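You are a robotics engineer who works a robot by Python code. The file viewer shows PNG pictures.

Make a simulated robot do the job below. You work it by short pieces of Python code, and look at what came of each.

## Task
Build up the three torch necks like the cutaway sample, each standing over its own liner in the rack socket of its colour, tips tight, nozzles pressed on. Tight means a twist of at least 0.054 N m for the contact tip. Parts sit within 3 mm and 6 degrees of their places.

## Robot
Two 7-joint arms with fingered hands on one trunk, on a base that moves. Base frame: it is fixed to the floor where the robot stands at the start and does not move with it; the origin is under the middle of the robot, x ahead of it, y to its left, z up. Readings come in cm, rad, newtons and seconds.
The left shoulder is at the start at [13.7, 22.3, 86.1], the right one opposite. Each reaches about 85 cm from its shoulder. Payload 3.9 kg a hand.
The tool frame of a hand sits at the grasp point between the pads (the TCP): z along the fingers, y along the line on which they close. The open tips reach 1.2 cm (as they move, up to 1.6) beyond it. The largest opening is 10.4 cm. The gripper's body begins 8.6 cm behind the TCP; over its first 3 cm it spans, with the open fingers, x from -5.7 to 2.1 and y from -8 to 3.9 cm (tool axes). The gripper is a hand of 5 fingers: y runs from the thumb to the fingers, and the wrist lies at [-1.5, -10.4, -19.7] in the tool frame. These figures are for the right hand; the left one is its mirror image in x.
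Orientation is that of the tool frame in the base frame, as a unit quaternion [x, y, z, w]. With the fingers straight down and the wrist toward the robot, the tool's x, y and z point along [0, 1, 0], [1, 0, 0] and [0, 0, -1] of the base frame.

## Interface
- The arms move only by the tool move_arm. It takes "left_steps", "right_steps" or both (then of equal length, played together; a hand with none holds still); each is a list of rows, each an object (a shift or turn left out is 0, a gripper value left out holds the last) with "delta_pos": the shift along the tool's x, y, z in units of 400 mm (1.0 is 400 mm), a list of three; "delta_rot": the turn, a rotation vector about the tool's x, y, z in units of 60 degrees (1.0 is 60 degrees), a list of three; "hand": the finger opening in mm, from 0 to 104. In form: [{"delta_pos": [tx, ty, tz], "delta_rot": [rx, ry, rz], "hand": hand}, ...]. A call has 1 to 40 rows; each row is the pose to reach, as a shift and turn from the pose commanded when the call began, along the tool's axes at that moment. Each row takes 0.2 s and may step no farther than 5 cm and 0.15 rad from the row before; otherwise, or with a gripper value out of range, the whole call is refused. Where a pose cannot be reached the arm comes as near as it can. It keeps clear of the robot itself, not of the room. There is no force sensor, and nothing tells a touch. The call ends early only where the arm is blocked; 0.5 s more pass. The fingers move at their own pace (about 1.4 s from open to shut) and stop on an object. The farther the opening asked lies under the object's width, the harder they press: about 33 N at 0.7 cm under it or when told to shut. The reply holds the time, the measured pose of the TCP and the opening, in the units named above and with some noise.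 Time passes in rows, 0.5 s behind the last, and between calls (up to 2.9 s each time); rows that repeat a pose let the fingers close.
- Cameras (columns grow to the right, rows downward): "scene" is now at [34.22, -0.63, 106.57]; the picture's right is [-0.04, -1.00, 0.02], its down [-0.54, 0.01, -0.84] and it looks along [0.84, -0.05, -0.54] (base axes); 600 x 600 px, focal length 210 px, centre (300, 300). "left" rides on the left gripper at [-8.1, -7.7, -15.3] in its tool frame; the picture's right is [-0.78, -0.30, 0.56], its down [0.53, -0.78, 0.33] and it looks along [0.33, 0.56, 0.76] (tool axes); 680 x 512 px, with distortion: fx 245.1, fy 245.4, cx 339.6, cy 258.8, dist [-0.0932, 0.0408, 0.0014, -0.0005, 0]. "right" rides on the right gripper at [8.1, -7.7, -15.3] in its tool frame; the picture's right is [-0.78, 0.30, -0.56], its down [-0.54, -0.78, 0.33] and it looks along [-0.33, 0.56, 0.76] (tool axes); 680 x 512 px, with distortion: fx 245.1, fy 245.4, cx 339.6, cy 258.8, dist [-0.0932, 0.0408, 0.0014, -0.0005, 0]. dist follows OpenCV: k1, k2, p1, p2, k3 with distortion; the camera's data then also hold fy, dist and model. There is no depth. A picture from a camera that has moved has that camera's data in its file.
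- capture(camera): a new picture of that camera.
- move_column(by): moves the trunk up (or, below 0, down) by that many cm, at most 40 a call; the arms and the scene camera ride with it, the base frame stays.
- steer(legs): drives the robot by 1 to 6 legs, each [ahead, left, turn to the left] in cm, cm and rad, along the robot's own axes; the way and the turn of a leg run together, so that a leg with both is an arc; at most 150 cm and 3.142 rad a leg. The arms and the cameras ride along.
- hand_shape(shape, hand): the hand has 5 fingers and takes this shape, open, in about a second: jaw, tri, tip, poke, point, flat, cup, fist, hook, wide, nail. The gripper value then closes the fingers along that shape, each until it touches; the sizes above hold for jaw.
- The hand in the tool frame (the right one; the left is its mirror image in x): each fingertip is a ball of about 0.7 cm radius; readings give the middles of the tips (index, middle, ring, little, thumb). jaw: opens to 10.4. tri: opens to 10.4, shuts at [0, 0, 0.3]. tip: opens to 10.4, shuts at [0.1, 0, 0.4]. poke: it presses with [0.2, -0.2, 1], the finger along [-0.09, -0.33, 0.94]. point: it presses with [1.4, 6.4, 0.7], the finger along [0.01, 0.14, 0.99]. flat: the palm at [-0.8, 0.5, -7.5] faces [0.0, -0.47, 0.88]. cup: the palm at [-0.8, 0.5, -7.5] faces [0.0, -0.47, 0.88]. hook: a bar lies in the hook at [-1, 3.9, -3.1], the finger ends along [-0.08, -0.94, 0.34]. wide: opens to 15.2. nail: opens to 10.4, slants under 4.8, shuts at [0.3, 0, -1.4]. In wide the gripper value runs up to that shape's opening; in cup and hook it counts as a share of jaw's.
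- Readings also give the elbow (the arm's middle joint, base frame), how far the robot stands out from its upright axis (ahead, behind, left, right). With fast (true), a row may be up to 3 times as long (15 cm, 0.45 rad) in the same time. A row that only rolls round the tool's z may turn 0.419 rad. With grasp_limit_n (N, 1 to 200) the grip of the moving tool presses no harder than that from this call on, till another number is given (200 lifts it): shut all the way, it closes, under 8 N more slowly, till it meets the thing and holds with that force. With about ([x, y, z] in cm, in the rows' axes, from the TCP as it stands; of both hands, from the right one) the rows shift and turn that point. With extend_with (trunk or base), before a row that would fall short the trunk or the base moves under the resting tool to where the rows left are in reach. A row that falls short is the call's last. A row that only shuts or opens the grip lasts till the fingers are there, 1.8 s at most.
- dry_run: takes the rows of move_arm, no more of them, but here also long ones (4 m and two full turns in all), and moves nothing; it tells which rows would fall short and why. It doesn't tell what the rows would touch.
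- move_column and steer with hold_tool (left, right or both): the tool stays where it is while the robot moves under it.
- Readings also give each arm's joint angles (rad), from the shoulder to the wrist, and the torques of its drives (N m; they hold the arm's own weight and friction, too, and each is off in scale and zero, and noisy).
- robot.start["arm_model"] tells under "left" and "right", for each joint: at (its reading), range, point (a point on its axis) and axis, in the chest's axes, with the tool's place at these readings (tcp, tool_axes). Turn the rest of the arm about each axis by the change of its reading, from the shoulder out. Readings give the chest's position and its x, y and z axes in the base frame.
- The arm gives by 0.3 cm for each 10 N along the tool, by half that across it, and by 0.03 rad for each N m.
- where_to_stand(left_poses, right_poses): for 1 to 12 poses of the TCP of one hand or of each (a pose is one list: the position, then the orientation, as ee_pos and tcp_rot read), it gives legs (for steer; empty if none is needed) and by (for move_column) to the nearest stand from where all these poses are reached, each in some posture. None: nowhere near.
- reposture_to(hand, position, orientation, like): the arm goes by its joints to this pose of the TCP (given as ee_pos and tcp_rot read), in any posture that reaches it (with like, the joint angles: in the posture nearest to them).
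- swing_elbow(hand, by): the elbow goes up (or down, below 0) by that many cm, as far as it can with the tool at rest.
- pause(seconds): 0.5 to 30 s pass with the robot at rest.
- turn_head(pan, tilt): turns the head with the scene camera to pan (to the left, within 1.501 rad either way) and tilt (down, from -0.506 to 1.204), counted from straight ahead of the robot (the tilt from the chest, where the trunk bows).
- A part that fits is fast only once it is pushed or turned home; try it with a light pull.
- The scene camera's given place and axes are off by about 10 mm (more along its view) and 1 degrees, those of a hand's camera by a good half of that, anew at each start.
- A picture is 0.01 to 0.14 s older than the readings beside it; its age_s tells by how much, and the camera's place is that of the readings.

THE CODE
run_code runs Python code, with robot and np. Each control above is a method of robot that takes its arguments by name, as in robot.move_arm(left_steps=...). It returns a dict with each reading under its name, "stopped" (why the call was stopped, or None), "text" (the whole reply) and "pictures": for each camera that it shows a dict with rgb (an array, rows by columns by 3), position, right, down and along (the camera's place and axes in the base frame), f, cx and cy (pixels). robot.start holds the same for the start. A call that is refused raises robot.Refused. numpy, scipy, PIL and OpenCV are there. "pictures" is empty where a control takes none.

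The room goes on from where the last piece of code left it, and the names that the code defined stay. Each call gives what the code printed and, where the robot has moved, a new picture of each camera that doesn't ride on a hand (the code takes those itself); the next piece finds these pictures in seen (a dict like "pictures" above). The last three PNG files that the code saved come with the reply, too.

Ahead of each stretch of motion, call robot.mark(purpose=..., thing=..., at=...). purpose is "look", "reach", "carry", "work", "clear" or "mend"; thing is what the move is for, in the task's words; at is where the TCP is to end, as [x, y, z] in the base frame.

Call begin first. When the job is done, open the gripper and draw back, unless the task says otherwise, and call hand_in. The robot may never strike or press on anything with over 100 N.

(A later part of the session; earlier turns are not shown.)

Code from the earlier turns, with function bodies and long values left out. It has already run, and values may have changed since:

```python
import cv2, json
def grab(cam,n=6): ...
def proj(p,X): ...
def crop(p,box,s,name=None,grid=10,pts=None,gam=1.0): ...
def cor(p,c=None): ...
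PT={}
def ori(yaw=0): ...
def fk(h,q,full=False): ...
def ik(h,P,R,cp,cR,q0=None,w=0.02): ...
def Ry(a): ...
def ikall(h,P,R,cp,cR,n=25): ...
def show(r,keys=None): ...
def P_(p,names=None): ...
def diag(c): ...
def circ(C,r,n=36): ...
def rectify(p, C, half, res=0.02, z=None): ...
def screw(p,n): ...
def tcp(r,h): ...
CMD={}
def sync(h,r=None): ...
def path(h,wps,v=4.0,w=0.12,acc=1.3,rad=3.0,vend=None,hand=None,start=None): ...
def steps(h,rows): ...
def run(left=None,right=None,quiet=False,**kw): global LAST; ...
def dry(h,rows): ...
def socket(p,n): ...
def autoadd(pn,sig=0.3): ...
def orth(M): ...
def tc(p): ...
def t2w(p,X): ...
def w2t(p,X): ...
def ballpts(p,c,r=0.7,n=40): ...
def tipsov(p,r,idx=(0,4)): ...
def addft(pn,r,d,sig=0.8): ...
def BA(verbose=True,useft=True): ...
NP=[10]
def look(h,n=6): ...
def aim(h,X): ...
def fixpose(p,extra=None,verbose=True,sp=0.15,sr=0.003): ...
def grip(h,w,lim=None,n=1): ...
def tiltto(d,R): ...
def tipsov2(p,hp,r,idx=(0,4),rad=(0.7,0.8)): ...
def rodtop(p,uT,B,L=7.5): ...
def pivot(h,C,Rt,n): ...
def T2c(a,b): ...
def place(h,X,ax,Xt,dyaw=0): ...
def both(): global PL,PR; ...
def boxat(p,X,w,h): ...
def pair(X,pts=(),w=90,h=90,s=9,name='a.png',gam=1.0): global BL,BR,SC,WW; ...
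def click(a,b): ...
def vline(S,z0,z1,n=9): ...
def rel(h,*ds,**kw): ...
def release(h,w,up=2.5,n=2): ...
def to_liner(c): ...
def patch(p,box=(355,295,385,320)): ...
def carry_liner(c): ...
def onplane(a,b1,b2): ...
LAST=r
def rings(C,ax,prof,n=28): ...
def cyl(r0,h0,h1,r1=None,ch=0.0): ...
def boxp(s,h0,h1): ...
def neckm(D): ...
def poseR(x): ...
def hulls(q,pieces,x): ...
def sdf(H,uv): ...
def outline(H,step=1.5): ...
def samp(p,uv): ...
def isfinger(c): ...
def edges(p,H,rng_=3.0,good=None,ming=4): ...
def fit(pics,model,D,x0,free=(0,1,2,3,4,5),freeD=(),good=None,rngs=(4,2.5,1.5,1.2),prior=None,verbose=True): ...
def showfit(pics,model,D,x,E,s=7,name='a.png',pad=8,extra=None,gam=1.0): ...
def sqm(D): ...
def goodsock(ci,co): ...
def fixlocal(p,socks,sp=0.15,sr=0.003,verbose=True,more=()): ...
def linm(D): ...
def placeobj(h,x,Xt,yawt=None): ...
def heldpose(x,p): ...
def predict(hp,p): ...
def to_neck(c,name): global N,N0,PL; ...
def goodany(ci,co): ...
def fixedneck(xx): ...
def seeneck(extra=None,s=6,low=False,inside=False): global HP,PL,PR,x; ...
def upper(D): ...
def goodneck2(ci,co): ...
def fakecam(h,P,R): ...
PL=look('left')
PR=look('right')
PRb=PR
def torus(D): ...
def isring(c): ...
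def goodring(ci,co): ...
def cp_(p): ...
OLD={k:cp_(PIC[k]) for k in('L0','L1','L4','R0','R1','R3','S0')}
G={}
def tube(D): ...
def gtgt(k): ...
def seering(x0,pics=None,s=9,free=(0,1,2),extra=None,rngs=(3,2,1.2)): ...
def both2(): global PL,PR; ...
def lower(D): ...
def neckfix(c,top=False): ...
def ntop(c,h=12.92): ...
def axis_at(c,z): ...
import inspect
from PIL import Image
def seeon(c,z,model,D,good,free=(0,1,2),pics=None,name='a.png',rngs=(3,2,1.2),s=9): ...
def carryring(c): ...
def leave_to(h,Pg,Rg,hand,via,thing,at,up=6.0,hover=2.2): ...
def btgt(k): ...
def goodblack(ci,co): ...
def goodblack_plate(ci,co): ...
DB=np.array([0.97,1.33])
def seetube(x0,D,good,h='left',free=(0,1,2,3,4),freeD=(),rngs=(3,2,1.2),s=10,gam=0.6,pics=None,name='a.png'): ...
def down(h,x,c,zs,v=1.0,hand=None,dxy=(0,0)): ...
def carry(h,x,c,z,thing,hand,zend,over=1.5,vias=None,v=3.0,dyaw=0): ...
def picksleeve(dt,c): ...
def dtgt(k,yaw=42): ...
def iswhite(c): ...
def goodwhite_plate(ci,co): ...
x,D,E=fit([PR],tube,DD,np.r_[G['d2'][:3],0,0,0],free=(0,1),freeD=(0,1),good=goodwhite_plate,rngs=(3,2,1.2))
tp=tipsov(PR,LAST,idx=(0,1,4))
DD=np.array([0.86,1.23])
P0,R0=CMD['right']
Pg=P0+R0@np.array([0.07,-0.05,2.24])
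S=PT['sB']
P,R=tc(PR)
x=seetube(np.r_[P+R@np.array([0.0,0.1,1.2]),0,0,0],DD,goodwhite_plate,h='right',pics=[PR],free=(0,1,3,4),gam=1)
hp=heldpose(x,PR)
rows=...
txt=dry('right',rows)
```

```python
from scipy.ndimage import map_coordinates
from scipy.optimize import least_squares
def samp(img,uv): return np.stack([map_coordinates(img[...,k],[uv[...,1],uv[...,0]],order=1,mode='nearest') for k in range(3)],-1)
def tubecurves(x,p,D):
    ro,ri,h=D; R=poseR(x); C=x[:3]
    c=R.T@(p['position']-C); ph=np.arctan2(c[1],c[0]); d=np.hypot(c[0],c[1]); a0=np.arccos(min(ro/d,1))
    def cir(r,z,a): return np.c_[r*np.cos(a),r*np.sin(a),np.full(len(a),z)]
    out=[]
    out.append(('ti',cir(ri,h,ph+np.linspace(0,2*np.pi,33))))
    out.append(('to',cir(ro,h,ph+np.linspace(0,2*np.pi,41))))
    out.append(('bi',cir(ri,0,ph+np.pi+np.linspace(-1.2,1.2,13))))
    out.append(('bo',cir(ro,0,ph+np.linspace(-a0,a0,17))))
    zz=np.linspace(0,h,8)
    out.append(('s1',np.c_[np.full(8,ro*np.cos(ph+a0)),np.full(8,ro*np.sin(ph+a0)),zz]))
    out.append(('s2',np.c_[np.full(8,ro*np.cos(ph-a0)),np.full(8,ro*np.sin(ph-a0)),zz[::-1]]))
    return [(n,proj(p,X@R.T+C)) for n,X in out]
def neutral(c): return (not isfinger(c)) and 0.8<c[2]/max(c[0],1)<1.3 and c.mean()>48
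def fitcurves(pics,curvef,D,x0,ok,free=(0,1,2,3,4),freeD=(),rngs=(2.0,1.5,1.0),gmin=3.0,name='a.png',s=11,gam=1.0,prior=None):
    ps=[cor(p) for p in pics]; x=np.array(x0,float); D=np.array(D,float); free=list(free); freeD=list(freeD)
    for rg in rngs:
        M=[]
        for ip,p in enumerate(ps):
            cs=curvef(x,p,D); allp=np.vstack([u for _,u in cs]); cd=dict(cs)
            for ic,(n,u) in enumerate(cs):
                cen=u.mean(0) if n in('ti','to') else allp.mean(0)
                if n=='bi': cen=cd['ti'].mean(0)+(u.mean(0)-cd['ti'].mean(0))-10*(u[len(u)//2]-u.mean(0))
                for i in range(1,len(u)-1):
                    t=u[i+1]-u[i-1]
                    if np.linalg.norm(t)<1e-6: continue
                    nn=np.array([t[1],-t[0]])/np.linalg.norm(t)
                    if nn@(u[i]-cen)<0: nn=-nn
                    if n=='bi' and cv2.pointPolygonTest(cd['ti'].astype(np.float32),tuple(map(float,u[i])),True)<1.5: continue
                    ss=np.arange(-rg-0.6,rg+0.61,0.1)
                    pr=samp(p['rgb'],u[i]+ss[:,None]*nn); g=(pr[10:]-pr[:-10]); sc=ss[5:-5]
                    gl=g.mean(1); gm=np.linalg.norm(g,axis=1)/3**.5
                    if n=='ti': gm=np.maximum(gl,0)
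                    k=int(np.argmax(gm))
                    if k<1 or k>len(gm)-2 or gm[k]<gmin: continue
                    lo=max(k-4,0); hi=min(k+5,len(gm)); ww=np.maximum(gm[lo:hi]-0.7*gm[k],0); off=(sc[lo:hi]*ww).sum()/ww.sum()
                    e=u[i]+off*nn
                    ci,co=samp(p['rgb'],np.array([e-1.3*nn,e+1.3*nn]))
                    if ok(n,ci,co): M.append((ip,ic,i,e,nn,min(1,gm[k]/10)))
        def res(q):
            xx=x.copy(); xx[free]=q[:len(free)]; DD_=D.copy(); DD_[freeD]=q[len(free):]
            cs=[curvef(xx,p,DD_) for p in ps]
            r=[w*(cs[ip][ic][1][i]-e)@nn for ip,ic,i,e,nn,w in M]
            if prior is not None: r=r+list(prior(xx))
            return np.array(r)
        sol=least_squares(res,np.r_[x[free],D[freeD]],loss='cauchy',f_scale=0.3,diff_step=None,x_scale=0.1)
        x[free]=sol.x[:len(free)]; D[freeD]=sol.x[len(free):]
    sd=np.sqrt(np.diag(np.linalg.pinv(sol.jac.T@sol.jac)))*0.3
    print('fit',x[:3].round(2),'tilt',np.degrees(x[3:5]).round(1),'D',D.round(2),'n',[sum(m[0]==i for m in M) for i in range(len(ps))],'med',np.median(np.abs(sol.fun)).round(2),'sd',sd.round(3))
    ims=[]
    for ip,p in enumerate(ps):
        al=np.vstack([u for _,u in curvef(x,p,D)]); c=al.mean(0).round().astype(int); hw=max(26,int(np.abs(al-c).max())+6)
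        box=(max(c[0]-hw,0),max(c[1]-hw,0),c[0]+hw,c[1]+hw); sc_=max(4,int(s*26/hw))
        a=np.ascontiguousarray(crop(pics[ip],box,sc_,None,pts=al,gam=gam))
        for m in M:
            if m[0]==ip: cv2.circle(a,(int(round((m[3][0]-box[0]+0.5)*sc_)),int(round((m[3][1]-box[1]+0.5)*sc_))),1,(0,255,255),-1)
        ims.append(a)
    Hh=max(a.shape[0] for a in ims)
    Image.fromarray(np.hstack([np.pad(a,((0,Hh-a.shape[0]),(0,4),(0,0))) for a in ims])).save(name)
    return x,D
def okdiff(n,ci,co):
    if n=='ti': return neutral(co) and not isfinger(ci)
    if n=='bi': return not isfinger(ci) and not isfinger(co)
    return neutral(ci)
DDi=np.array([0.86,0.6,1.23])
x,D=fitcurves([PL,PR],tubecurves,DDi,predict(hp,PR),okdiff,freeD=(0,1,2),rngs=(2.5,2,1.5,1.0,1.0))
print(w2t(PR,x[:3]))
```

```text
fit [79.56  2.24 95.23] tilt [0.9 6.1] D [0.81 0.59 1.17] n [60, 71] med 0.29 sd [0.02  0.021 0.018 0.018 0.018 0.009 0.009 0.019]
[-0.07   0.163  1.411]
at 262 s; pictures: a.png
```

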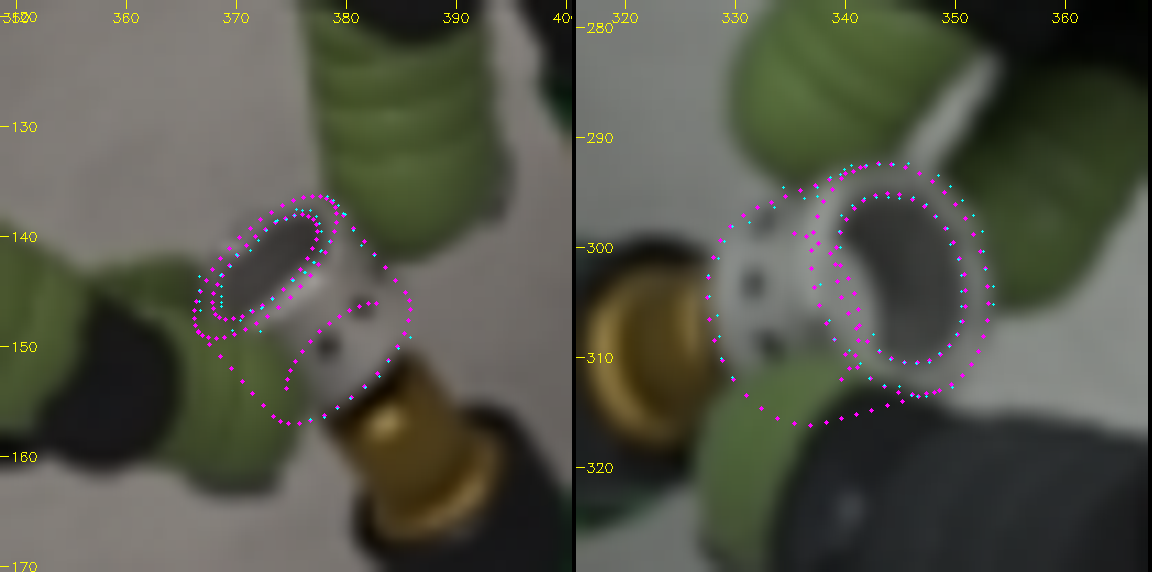

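```python
print(type(NP), (list(NP.keys())[-8:] if isinstance(NP,dict) else NP))
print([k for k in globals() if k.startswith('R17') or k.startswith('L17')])
import types
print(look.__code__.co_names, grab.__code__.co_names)
```

```text
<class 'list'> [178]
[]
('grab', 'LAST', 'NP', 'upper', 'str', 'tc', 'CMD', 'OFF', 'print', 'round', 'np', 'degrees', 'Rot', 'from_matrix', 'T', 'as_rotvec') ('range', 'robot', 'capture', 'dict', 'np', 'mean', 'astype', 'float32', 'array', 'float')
at 262 s; pictures: none, as the robot has not moved
```

```python
print(LAST['right_fingertips'])
xs_=seetube(np.r_[PT['sB'][:2],92.12,0,0,0],DB,goodblack,free=(0,1,2),name='b.png',h='right')
x0=np.r_[79.52,2.24,95.3,0,0,0]
x,D=fitcurves([PL,PR],tubecurves,[0.83,0.59,1.15],x0,okdiff,free=(0,1,2),freeD=(),rngs=(1.5,1.0,1.0),name='c.png')
x,D=fitcurves([PL,PR],tubecurves,[0.83,0.59,1.15],x,okdiff,freeD=(2,),rngs=(1.0,1.0))
print(w2t(PR,x[:3]))
```

```text
[[0.96, 1.18, 0.38], [-0.92, 1.27, 0.39], [-2.48, -0.65, -5.56], [-3.63, -0.74, -6.19], [-0.01, -1.26, 0.27]]
Traceback (most recent call last):
  File "code115", line 11, in seetube
    x,D2,E=fit(pics,tube,D,x0,free=free,freeD=freeD,good=good,rngs=rngs)
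           ~~~^^^^^^^^^^^^^^^^^^^^^^^^^^^^^^^^^^^^^^^^^^^^^^^^^^^^^^^^^^
  File "code65", line 47, in fit
    E=[edges(p,hulls(q,model(D),x),rg,good) for p,q in zip(pics,qs)]
       ~~~~~^^^^^^^^^^^^^^^^^^^^^^^^^^^^^^^
  File "code65", line 34, in edges
    t=np.arange(-rng_-2,rng_+2.01,0.25);C=samp(p,pts[:,None]+t[None,:,None]*ns[:,None])
                                          ~~~~^^^^^^^^^^^^^^^^^^^^^^^^^^^^^^^^^^^^^^^^^
  File "code134", line 3, in samp
    def samp(img,uv): return np.stack([map_coordinates(img[...,k],[uv[...,1],uv[...,0]],order=1,mode='nearest') for k in range(3)],-1)
                                                       ~~~^^^^^^^
KeyError: (Ellipsis, 0)
at 262 s; pictures: none, as the robot has not moved
```

```python
def samp(img,uv):
    if isinstance(img,dict): img=img['rgb']
    uv=np.asarray(uv,float)
    return np.stack([map_coordinates(img[...,k],[uv[...,1],uv[...,0]],order=1,mode='nearest') for k in range(3)],-1)
xs_=seetube(np.r_[PT['sB'][:2],92.12,0,0,0],DB,goodblack,free=(0,1,2),name='b.png',h='right')
x0=np.r_[79.52,2.24,95.3,0,0,0]
x,D=fitcurves([PL,PR],tubecurves,[0.83,0.59,1.15],x0,okdiff,free=(0,1,2),freeD=(),rngs=(1.5,1.0,1.0),name='c.png')
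x,D=fitcurves([PL,PR],tubecurves,[0.83,0.59,1.15],x,okdiff,freeD=(2,),rngs=(1.0,1.0))
print(w2t(PR,x[:3]))
```

```text
fit [79.5   2.21 92.07] tilt/yaw deg [0. 0. 0.] n [27, 16] med res 0.14 sd [0.013 0.01  0.02 ] 
  base in tool [-0.07  0.1   4.58]
fit [79.67  2.23 95.22] tilt [0. 0.] D [0.83 0.59 1.15] n [56, 78] med 0.28 sd [0.011 0.007 0.013]
fit [79.67  2.22 95.24] tilt [-0.5  0.4] D [0.83 0.59 1.13] n [57, 79] med 0.28 sd [0.017 0.019 0.023 0.018 0.014 0.022]
[-0.159  0.226  1.407]
at 262 s; pictures: b.png, c.png, a.png
```

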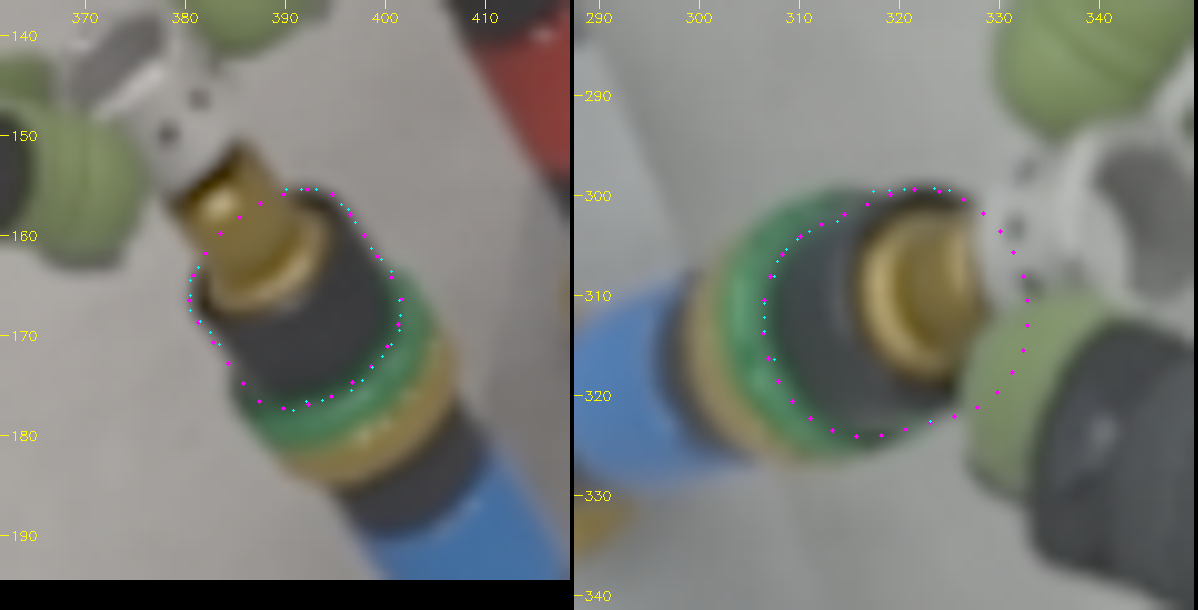

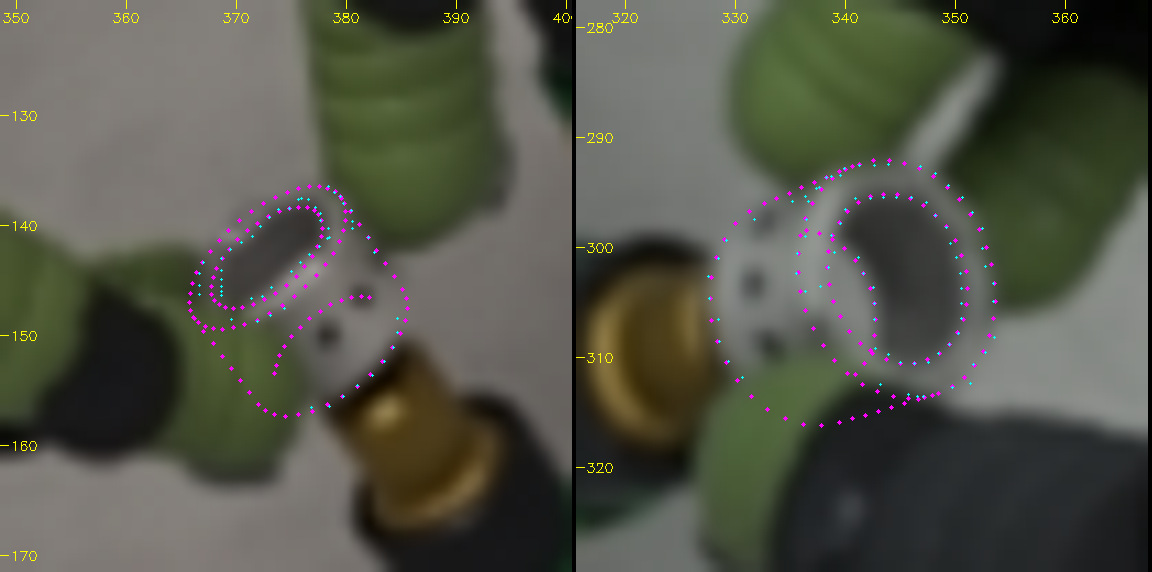

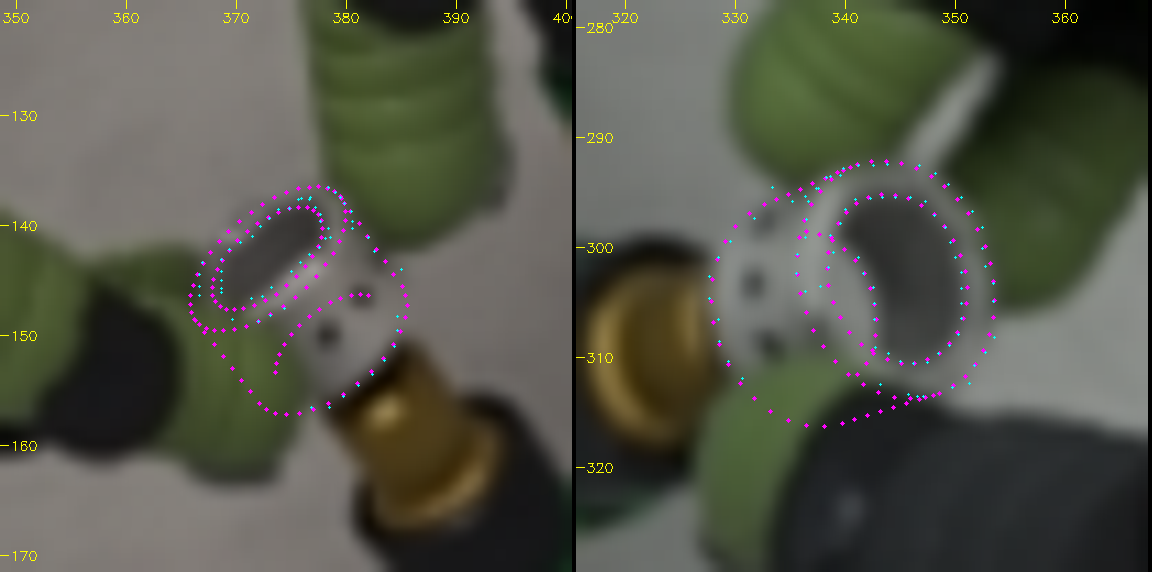

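```python
def tipsin(pview,phold,idx=(0,1,4),h='right',r=0.7):
    P,R=tc(phold); q=cor(pview); out=[]
    for i in idx:
        C=P+R@np.array(LAST[h+'_fingertips'][i]); d=C-q['position']; d/=np.linalg.norm(d)
        a=np.cross(d,(0,0,1.)); a/=np.linalg.norm(a); b=np.cross(d,a); t=np.linspace(0,2*np.pi,36,endpoint=False)
        out.append(proj(q,C+r*(np.outer(np.cos(t),a)+np.outer(np.sin(t),b))))
    return np.vstack(out)
a=crop(PL,(350,118,402,170),12,None,pts=tipsin(PL,PR)); b=crop(PR,(318,278,370,330),12,None,pts=tipsin(PR,PR))
Image.fromarray(np.hstack([a,b])).save('a.png')
```

```text
at 262 s; pictures: a.png
```

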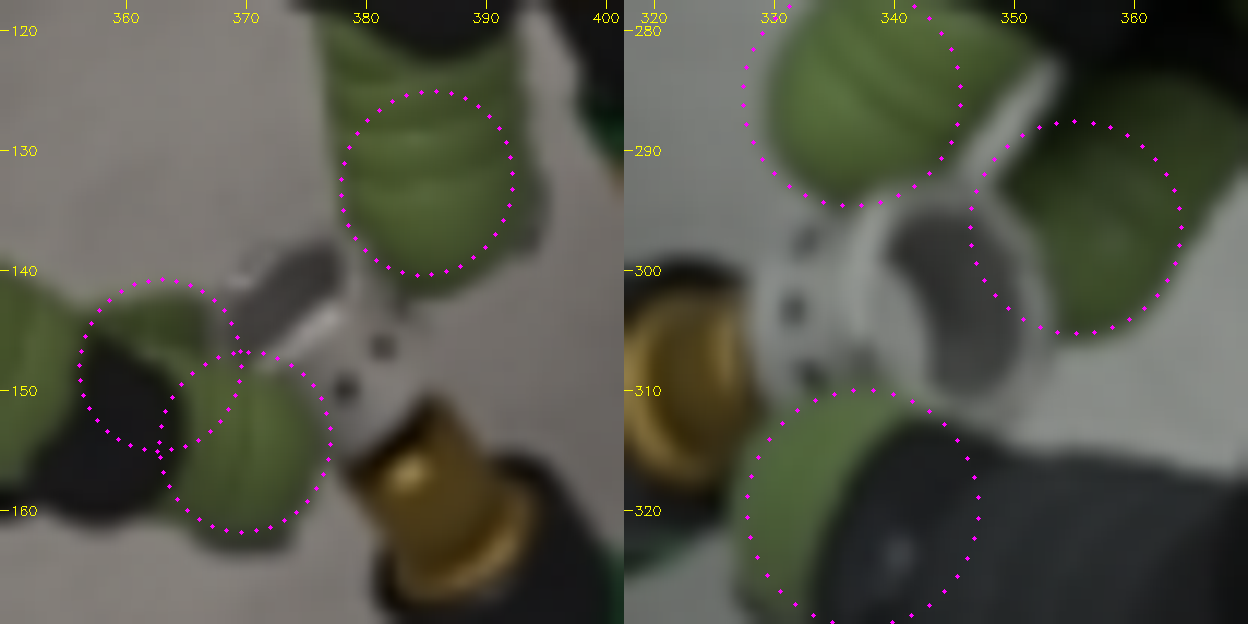

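```python
hp=heldpose(x,PR)
P0,R0=CMD['right']
d=np.array([-0.16,0.0,0])
rows=path('right',[(P0+d+(0,0,-0.25),R0),(P0+d+(0,0,-1.2),R0)],v=0.4,acc=0.3,rad=0.2,hand=10)
run(right=rows)
both2()
xs_=seetube(np.r_[PT['sB'][:2],92.12,0,0,0],DB,goodblack,free=(0,1,2),name='b.png',h='right')
DDi=np.array([0.83,0.59,1.15])
x,D=fitcurves([PL,PR],tubecurves,DDi,predict(hp,PR),okdiff,free=(0,1,2),rngs=(1.5,1.0,1.0))
print(w2t(PR,x[:3]))
```

```text
right t 263.1 pos [79.24  2.01 95.53] err [-0.   -0.04  0.  ] rot err [0.003 0.001 0.004] w 1.04 q [1.082, 0.12, -1.114, 1.548, 0.738, -1.319, 0.473] tq [15.93, -1.75, 5.81, 4.62, -0.43, 0.72, -0.1]
L179 TCPc [78.62 17.84 96.2 ] off [0.12 0.34 0.2 ] rot [ 0.24  0.2  -0.02]
R180 TCPc [79.34  2.16 95.52] off [ 0.09  0.1  -0.01] rot [0.08 0.1  0.22]
  local left [78.42 18.03 96.15] off [-0.08  0.53  0.15] sd [0.03 0.02 0.04] ['mFL', 'lFR', 'lFL'] [55, 61, 55, 56] med 0.19
  local right [79.22  2.2  95.49] off [-0.03  0.14 -0.04] sd [0.02 0.01 0.02] ['mFL', 'lFR', 'lFL'] [0, 48, 67, 69] med 0.17
fit [79.45  2.19 92.02] tilt/yaw deg [0. 0. 0.] n [19, 10] med res 0.17 sd [0.019 0.021 0.028] 
  base in tool [-0.18  0.16  3.47]
fit [79.47  2.27 94.12] tilt [-0.5  0.3] D [0.83 0.59 1.15] n [55, 84] med 0.27 sd [0.011 0.008 0.014]
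[-0.125  0.23   1.371]
at 263 s; pictures: scene, b.png, a.png
```

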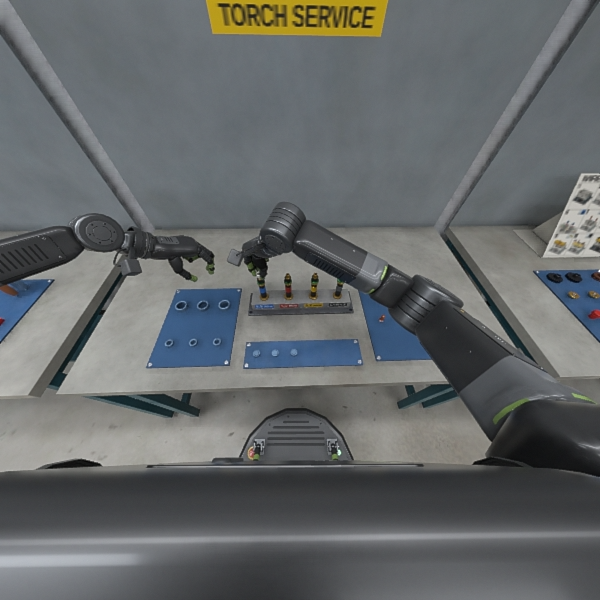

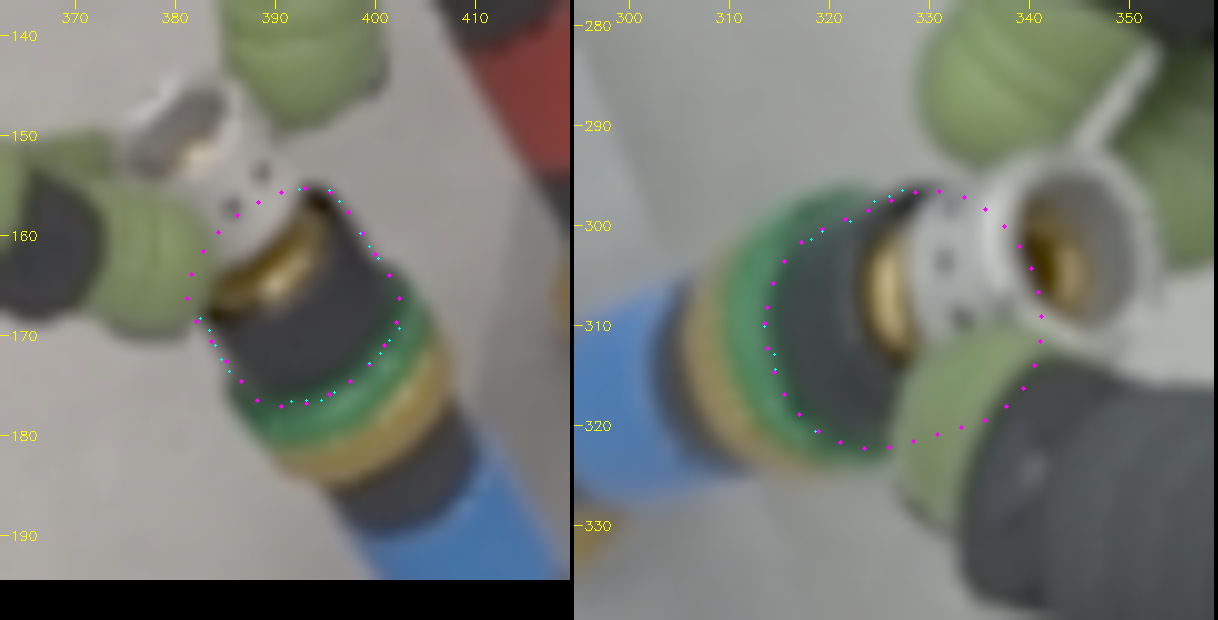

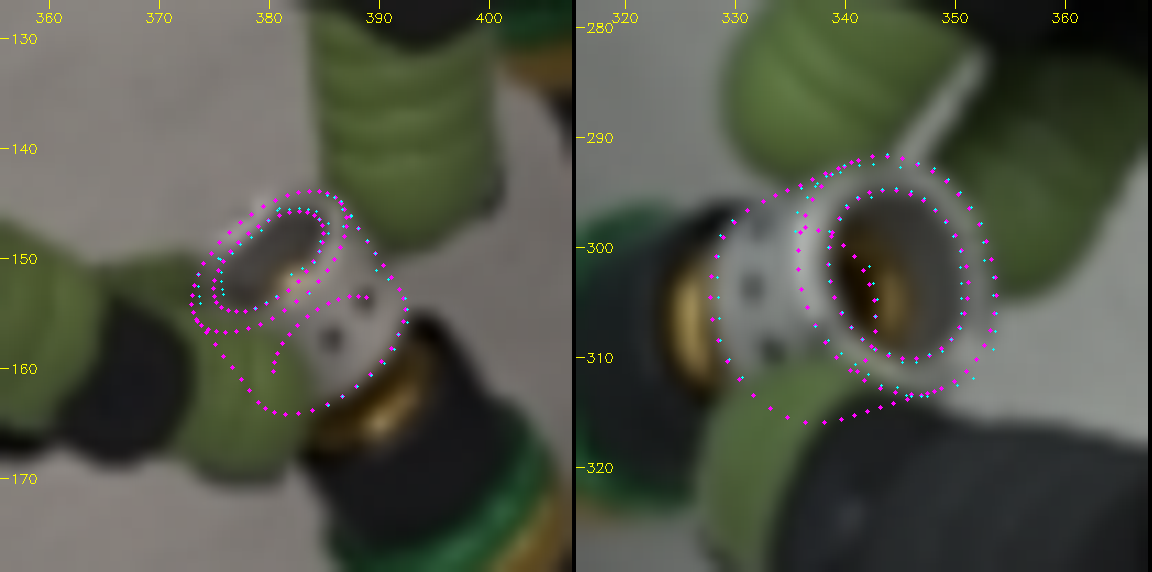

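```python
run(right=rel('right',(0,-0.02,-0.85),v=0.4,hand=10))
both2()
x,D=fitcurves([PL,PR],tubecurves,DDi,predict(hp,PR),okdiff,free=(0,1,2),rngs=(1.5,1.0,1.0))
print(w2t(PR,x[:3]))
```

```text
right t 264.2 pos [79.16  2.14 94.92] err [-0.08  0.11  0.24] rot err [ 0.002 -0.001  0.004] w 1.01 q [1.068, 0.126, -1.119, 1.546, 0.726, -1.306, 0.471] tq [14.73, -1.71, 4.71, 3.97, -0.19, 0.27, -0.11]
L181 TCPc [78.6  17.84 96.21] off [0.1  0.34 0.21] rot [ 0.25  0.19 -0.  ]
R182 TCPc [79.3   2.09 94.87] off [0.06 0.05 0.19] rot [ 0.04 -0.07  0.12]
  local left [78.4  18.04 96.17] off [-0.1   0.54  0.17] sd [0.03 0.02 0.04] ['mFL', 'lFR', 'lFL'] [47, 55, 56, 51] med 0.2
  local right [79.19  2.13 94.8 ] off [-0.05  0.1   0.12] sd [0.02 0.01 0.02] ['mFL', 'lFR', 'lFL'] [0, 54, 68, 75] med 0.2
fit [79.45  2.21 93.52] tilt [-0.4  0.3] D [0.83 0.59 1.15] n [52, 83] med 0.28 sd [0.011 0.007 0.014]
[-0.126  0.232  1.278]
at 264 s; pictures: scene, a.png
```

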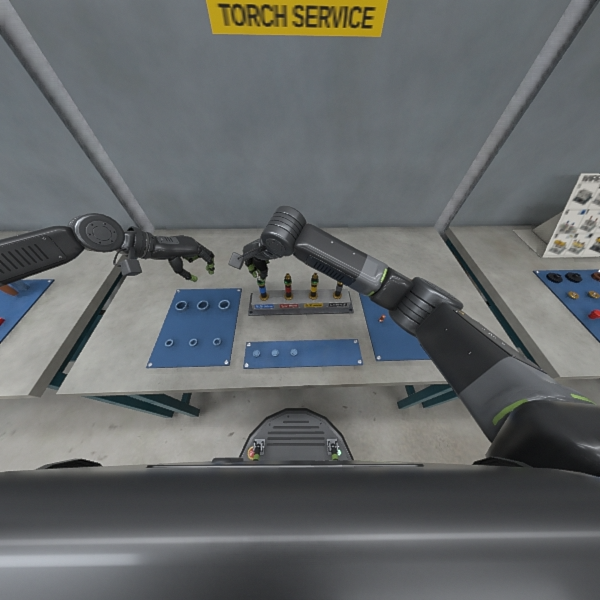

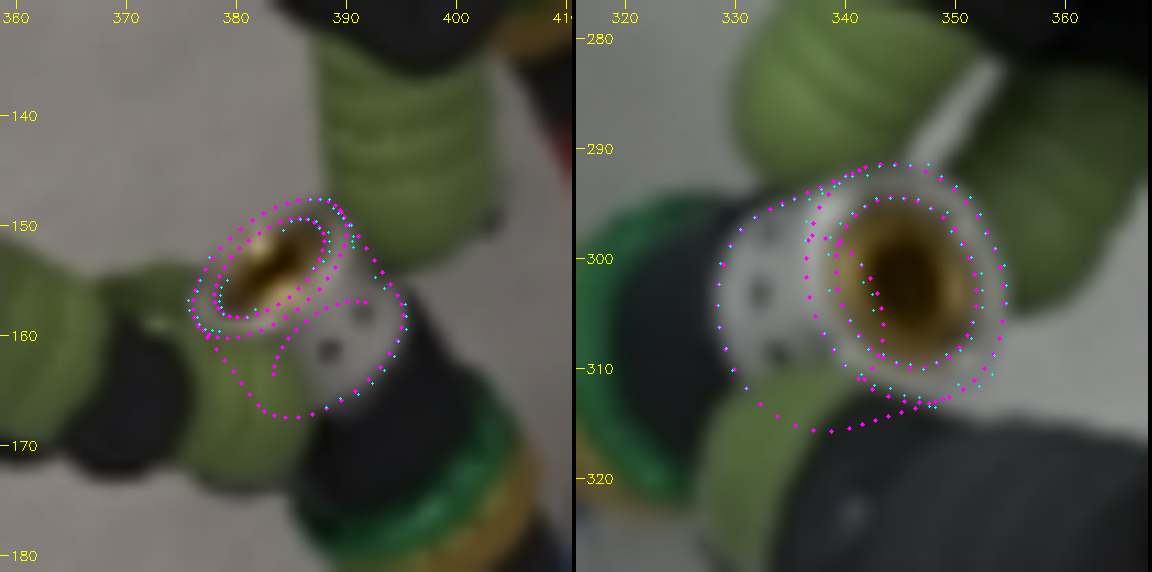

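```python
print({k:v for k,v in LAST.items() if 'allow' in k})
am=robot.start['arm_model']['right']
print([ (j['range']) for j in am['joints']] if 'joints' in am else am)
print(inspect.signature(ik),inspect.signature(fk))
for c in 'BY':
    S=np.r_[PT['s'+c][:2],96.6]
    for yend in (170,-80):
        ys=np.linspace(42,yend,17)
        rows=[(S,ori(42),30)]+[(S,ori(y),30) for y in ys[1:]]
        print(c,yend,dry('right',rows)[:400])
```

```text
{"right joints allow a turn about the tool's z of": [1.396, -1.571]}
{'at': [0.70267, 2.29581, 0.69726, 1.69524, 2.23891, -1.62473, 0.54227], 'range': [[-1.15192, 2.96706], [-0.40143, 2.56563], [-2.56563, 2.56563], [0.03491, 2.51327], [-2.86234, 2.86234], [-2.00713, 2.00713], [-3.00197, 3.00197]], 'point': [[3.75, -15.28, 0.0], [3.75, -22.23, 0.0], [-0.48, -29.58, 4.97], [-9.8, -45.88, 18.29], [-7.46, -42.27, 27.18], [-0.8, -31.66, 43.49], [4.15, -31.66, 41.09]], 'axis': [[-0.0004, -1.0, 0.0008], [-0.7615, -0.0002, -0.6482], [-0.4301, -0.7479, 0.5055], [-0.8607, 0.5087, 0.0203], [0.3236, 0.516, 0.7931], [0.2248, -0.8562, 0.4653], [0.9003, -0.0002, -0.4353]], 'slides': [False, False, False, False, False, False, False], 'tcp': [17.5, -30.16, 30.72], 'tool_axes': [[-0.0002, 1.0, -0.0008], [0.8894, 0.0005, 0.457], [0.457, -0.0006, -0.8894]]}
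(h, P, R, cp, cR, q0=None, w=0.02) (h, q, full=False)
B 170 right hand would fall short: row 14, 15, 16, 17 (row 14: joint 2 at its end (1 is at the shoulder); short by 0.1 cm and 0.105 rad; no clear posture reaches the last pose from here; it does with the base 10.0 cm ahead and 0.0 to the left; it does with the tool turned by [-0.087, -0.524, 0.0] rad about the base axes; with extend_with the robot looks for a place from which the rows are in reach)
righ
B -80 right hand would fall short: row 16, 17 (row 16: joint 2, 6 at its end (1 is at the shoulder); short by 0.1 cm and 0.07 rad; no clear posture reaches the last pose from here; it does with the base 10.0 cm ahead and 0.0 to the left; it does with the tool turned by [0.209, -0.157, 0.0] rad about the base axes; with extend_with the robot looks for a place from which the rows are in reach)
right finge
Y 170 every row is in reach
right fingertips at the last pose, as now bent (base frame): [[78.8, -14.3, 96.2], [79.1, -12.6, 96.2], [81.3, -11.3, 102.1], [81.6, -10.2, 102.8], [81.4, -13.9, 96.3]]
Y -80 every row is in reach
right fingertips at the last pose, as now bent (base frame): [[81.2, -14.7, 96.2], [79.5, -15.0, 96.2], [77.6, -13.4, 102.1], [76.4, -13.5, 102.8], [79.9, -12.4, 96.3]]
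at 264 s; pictures: scene
```

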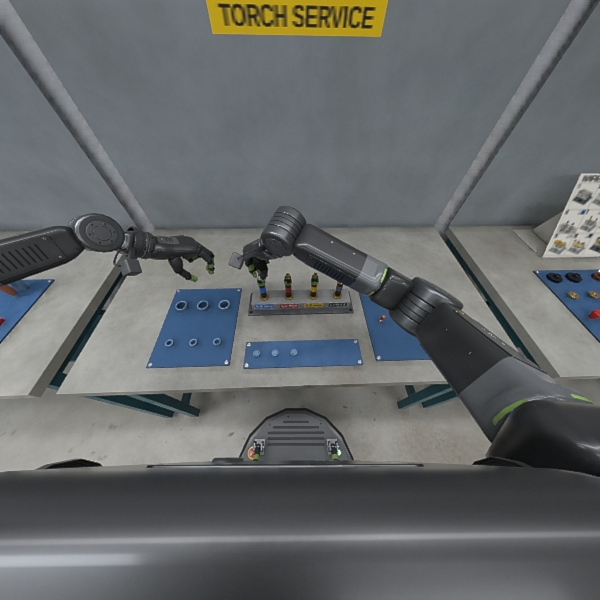

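```python
robot.mark(purpose='clear',thing='white gas diffuser on the blue neck',at=[79.4,2.2,99.0])
grip('right',25)
TP={'t1':np.array([72.84,-35.52]),'t2':np.array([73.09,-42.50]),'t3':np.array([73.34,-49.50])}
PINR=np.array([-0.07,0.17,0.0])
def ttgt(k,z,yaw=42): return np.r_[TP[k],z]-ori(yaw)@PINR
T=ttgt('t2',83.2)
robot.mark(purpose='reach',thing='copper contact tip',at=[float(v) for v in T])
Pg=T-np.array([0.05,0.12,-0.05])
P0,R0=CMD['right']
rows=path('right',[(P0+(0,0,2.2),R0),(P0+(-1,-0.5,4),42),(np.array([72.5,-9,98.5]),42),(Pg+(0,4,7),42),(Pg+(0,0,4.5),42),(Pg+(0,0,2.2),42)],v=4.0,rad=2.0,hand=24)
print(np.array([r[0] for r in rows]).round(1).tolist()); txt=dry('right',rows); print(txt[:60])
if 'every row' in txt:
    run(right=rows)
    both2()
    Image.fromarray(np.clip(PR['rgb'],0,255).astype(np.uint8)).resize((1020,768)).save('c.png')
    crop(PR,(280,255,370,345),11,'a.png',pts=None)
    x,D=fitcurves([PL],tubecurves,DDi,np.r_[PT['sB'][:2],93.5,0,0,0],okdiff,free=(2,),rngs=(1.5,1.0,1.0),name='b.png')
```

```text
right t 265.1 pos [79.28  1.91 94.53] err [ 0.04 -0.12 -0.15] rot err [0.001 0.002 0.004] w 2.49 q [1.066, 0.126, -1.121, 1.546, 0.726, -1.306, 0.471] tq [16.71, -2.05, 6.04, 4.84, -0.37, 0.67, -0.09]
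  tips [0.94, 2.02, 0.37] [-0.78, 2.0, 0.29] [-0.05, -2.14, 0.26]
[[79.2, 2.0, 95.5], [78.9, 1.8, 97.4], [77.4, -0.0, 98.6], [75.6, -3.4, 98.6], [73.7, -6.7, 98.5], [72.5, -10.2, 98.2], [72.6, -13.8, 97.2], [72.6, -17.5, 96.1], [72.7, -21.2, 95.1], [72.7, -24.9, 94.1], [72.7, -28.6, 93.1], [72.8, -32.2, 92.0], [72.8, -35.9, 91.0], [72.9, -39.5, 89.7], [72.9, -42.1, 88.0], [72.9, -42.7, 86.3], [72.9, -42.7, 85.4]]
every row is in reach
right fingertips at the last pose, as 
right t 269.6 pos [ 72.75 -42.62  85.41] err [-0.12  0.06 -0.04] rot err [0.003 0.001 0.004] w 2.31 q [0.531, 1.26, -0.826, 1.773, 1.506, -0.747, -0.436] tq [8.59, 10.82, 6.94, 3.26, 0.16, 0.72, -0.11]
L183 TCPc [78.59 17.73 96.07] off [0.09 0.23 0.07] rot [ 0.19  0.09 -0.01]
R184 TCPc [ 72.77 -42.52  85.52] off [-0.1   0.17  0.07] rot [0.15 0.09 0.21]
  local left [78.4  17.86 96.02] off [-0.1   0.36  0.02] sd [0.03 0.02 0.05] ['mFL', 'lFR'] [55, 67, 64, 55] med 0.16
  local right [ 72.83 -42.55  85.45] off [-0.04  0.13 -0.  ] sd [0.02 0.02 0.04] ['mFR', 'mNR', 'rNL'] [86, 14, 76] med 0.18
fit [79.51  2.29 93.42] tilt [0. 0.] D [0.83 0.59 1.15] n [69] med 0.29 sd [0.013]
at 270 s; pictures: scene, c.png, a.png, b.png
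```

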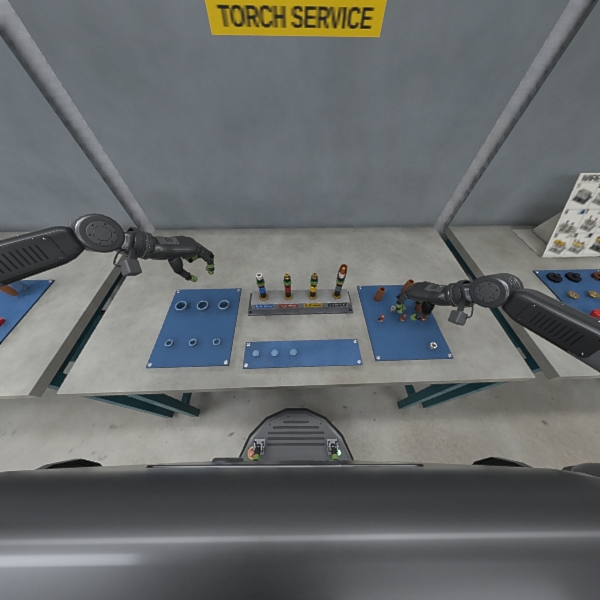

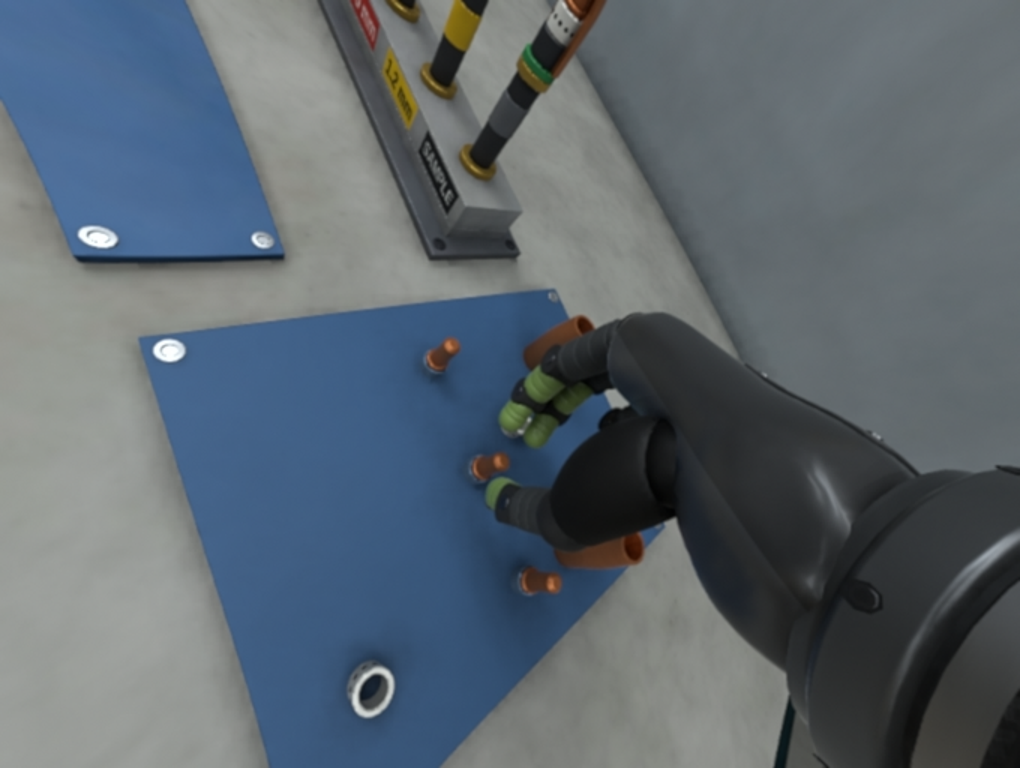

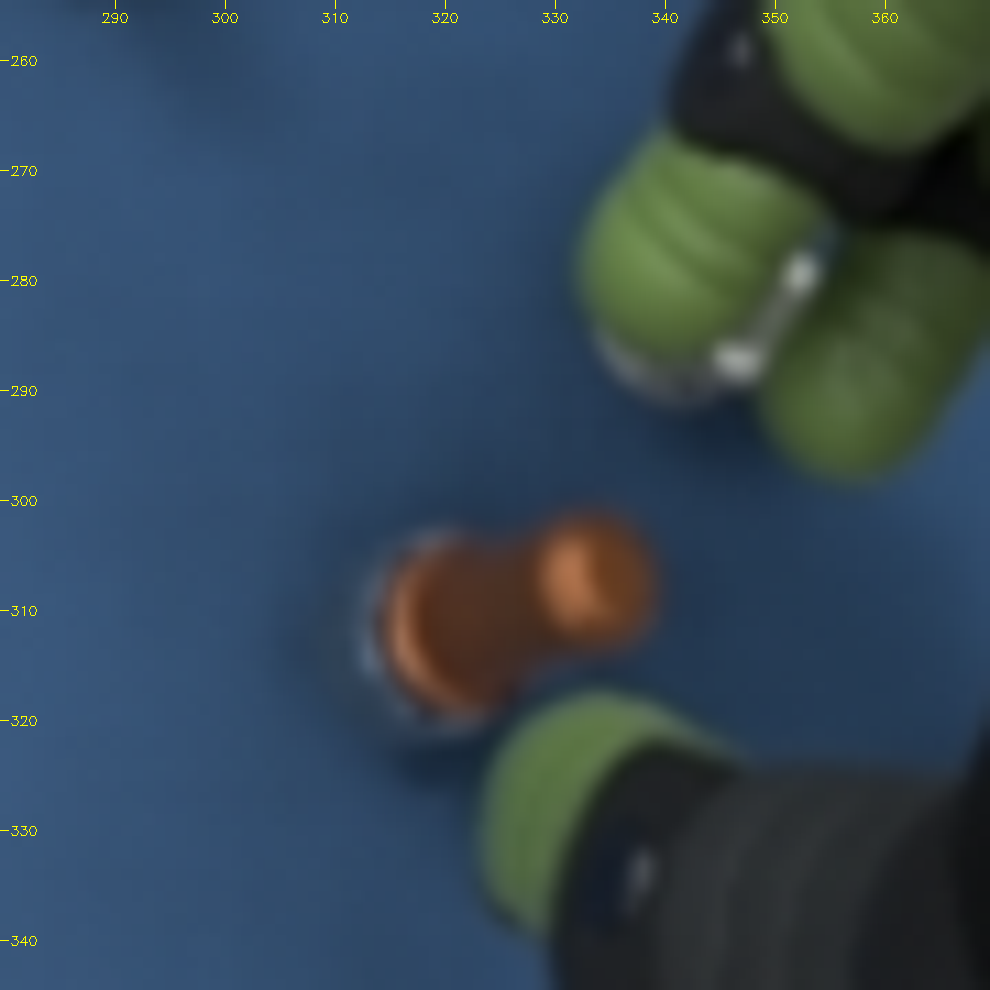

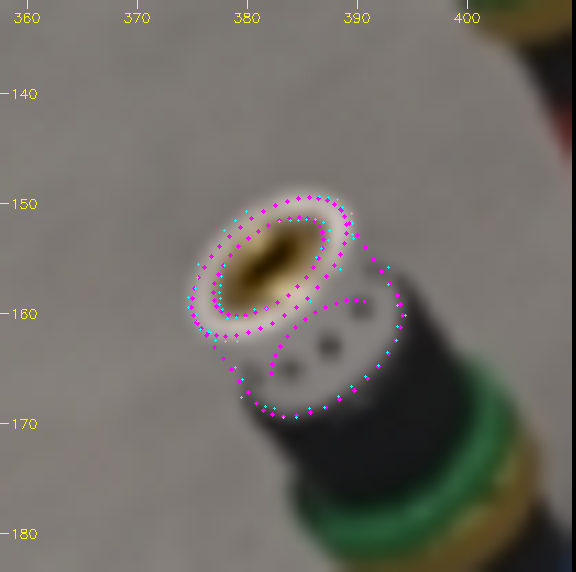

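```python
def iscopper(c): return (c[...,0]>1.35*c[...,1])&(c[...,0]>1.6*c[...,2])&(c[...,0]>28)
def goodcu(ci,co): return bool(iscopper(ci)) and not bool(iscopper(co)) and not bool(isfinger(co)) and co.mean()>25
def tipm(D):
    rb,rt,H,rf,hf=D[:5]
    return [cyl(rb,hf,H,r1=rt,ch=0.15),cyl(rf,0,hf,ch=0.05)]
DT=np.array([0.52,0.5,2.3,0.7,0.25])
print(type(tube(DB)),np.shape(tube(DB)[0]))
XT={}
for k in TP:
    x,D,E=fit([PR],tipm,DT,np.r_[TP[k],81.3,0,0,0],free=(0,1),freeD=(0,1,2,3),good=goodcu,rngs=(3,2,1.2))
    XT[k]=x; print(k,w2t(PR,x[:3]).round(2))
    showfit([PR],tipm,D,x,E,s=12,pad=10,name={'t1':'a.png','t2':'b.png','t3':'c.png'}[k])
```

```text
<class 'list'> (160, 3)
fit [ 73.   -35.55  81.3 ] tilt/yaw deg [0. 0. 0.] n [20] med res 0.1 sd [0.024 0.013] D [0.49 0.44 2.33 0.67 0.25]
t1 [5.06 4.84 4.16]
fit [ 73.28 -42.6   81.3 ] tilt/yaw deg [0. 0. 0.] n [20] med res 0.09 sd [0.032 0.017] D [0.49 0.44 2.25 0.68 0.25]
t2 [-0.35  0.31  4.15]
fit [ 73.5  -49.59  81.3 ] tilt/yaw deg [0. 0. 0.] n [30] med res 0.11 sd [0.017 0.012] D [0.5  0.46 2.34 0.65 0.25]
t3 [-5.67 -4.23  4.14]
at 270 s; pictures: a.png, b.png, c.png
```

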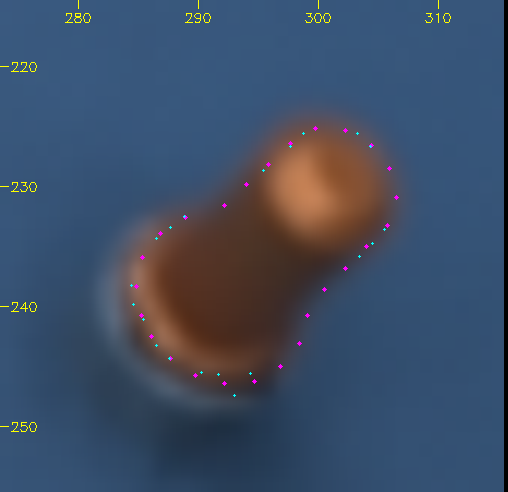

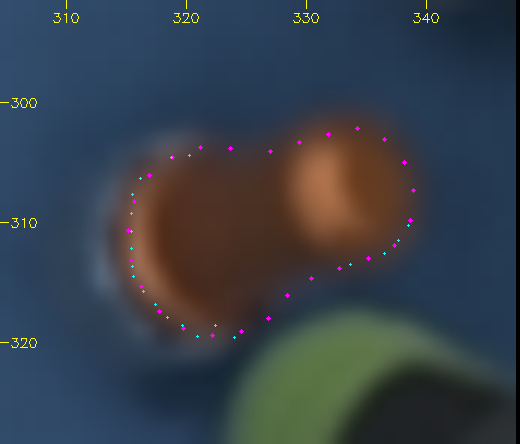

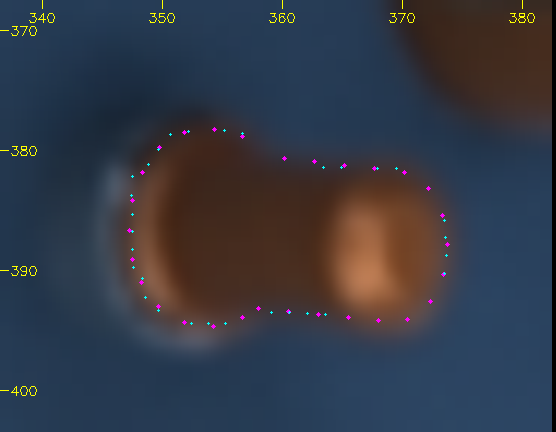

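```python
print(type(OLD),len(OLD), np.round(cor(PRb)['position'],1))
olds=list(OLD.values()) if isinstance(OLD,dict) else list(OLD)
for o in olds: print(o.get('name'),np.round(o['position'],1),proj(cor(o),np.array([[73.1,-42.5,82.0],[72.9,-35.5,82.0]])).round(0).tolist())
DT=np.array([0.5,0.47,2.25,0.68,0.25])
for k,pics in (('t1',[PR,PRb,PL]),('t2',[PR,PRb])):
    x,D,E=fit(pics,tipm,DT,np.r_[TP[k],81.45,0,0,0],free=(0,1,2),freeD=(2,),good=goodcu,rngs=(3,2,1.2))
    XT[k]=x; print(k,w2t(PR,x[:3]).round(2))
    showfit(pics,tipm,D,x,E,s=12,pad=10,name={'t1':'a.png','t2':'b.png','t3':'c.png'}[k])
```

```text
<class 'dict'> 7 [ 65.  -29.4 113.7]
None [ 41.1   1.4 119.2] [[765.0, -93.0], [636.0, 10.0]]
None [ 71.3  -6.9 119.2] [[2356.0, -117.0], [1142.0, 165.0]]
None [ 53.2  29.5 107.3] [[478.0, -117.0], [464.0, -74.0]]
None [ 32.6 -22.2 122.3] [[363.0, 230.0], [341.0, 213.0]]
None [ 62.8 -30.7 152.4] [[239.0, 343.0], [214.0, 331.0]]
None [ 62.  -33.6 123.3] [[268.0, 380.0], [250.0, 338.0]]
None [ 34.3  -0.6 106.6] [[470.0, 301.0], [441.0, 301.0]]
fit [ 72.97 -35.56  81.31] tilt/yaw deg [0. 0. 0.] n [23, 7, 17] med res 0.15 sd [0.009 0.01  0.027] D [0.5  0.47 2.29 0.68 0.25]
t1 [5.07 4.81 4.14]
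fit [ 73.34 -42.59  81.18] tilt/yaw deg [0. 0. 0.] n [24, 10] med res 0.16 sd [0.029 0.01  0.054] D [0.5  0.47 2.26 0.68 0.25]
t2 [-0.38  0.36  4.27]
at 270 s; pictures: a.png, b.png
```

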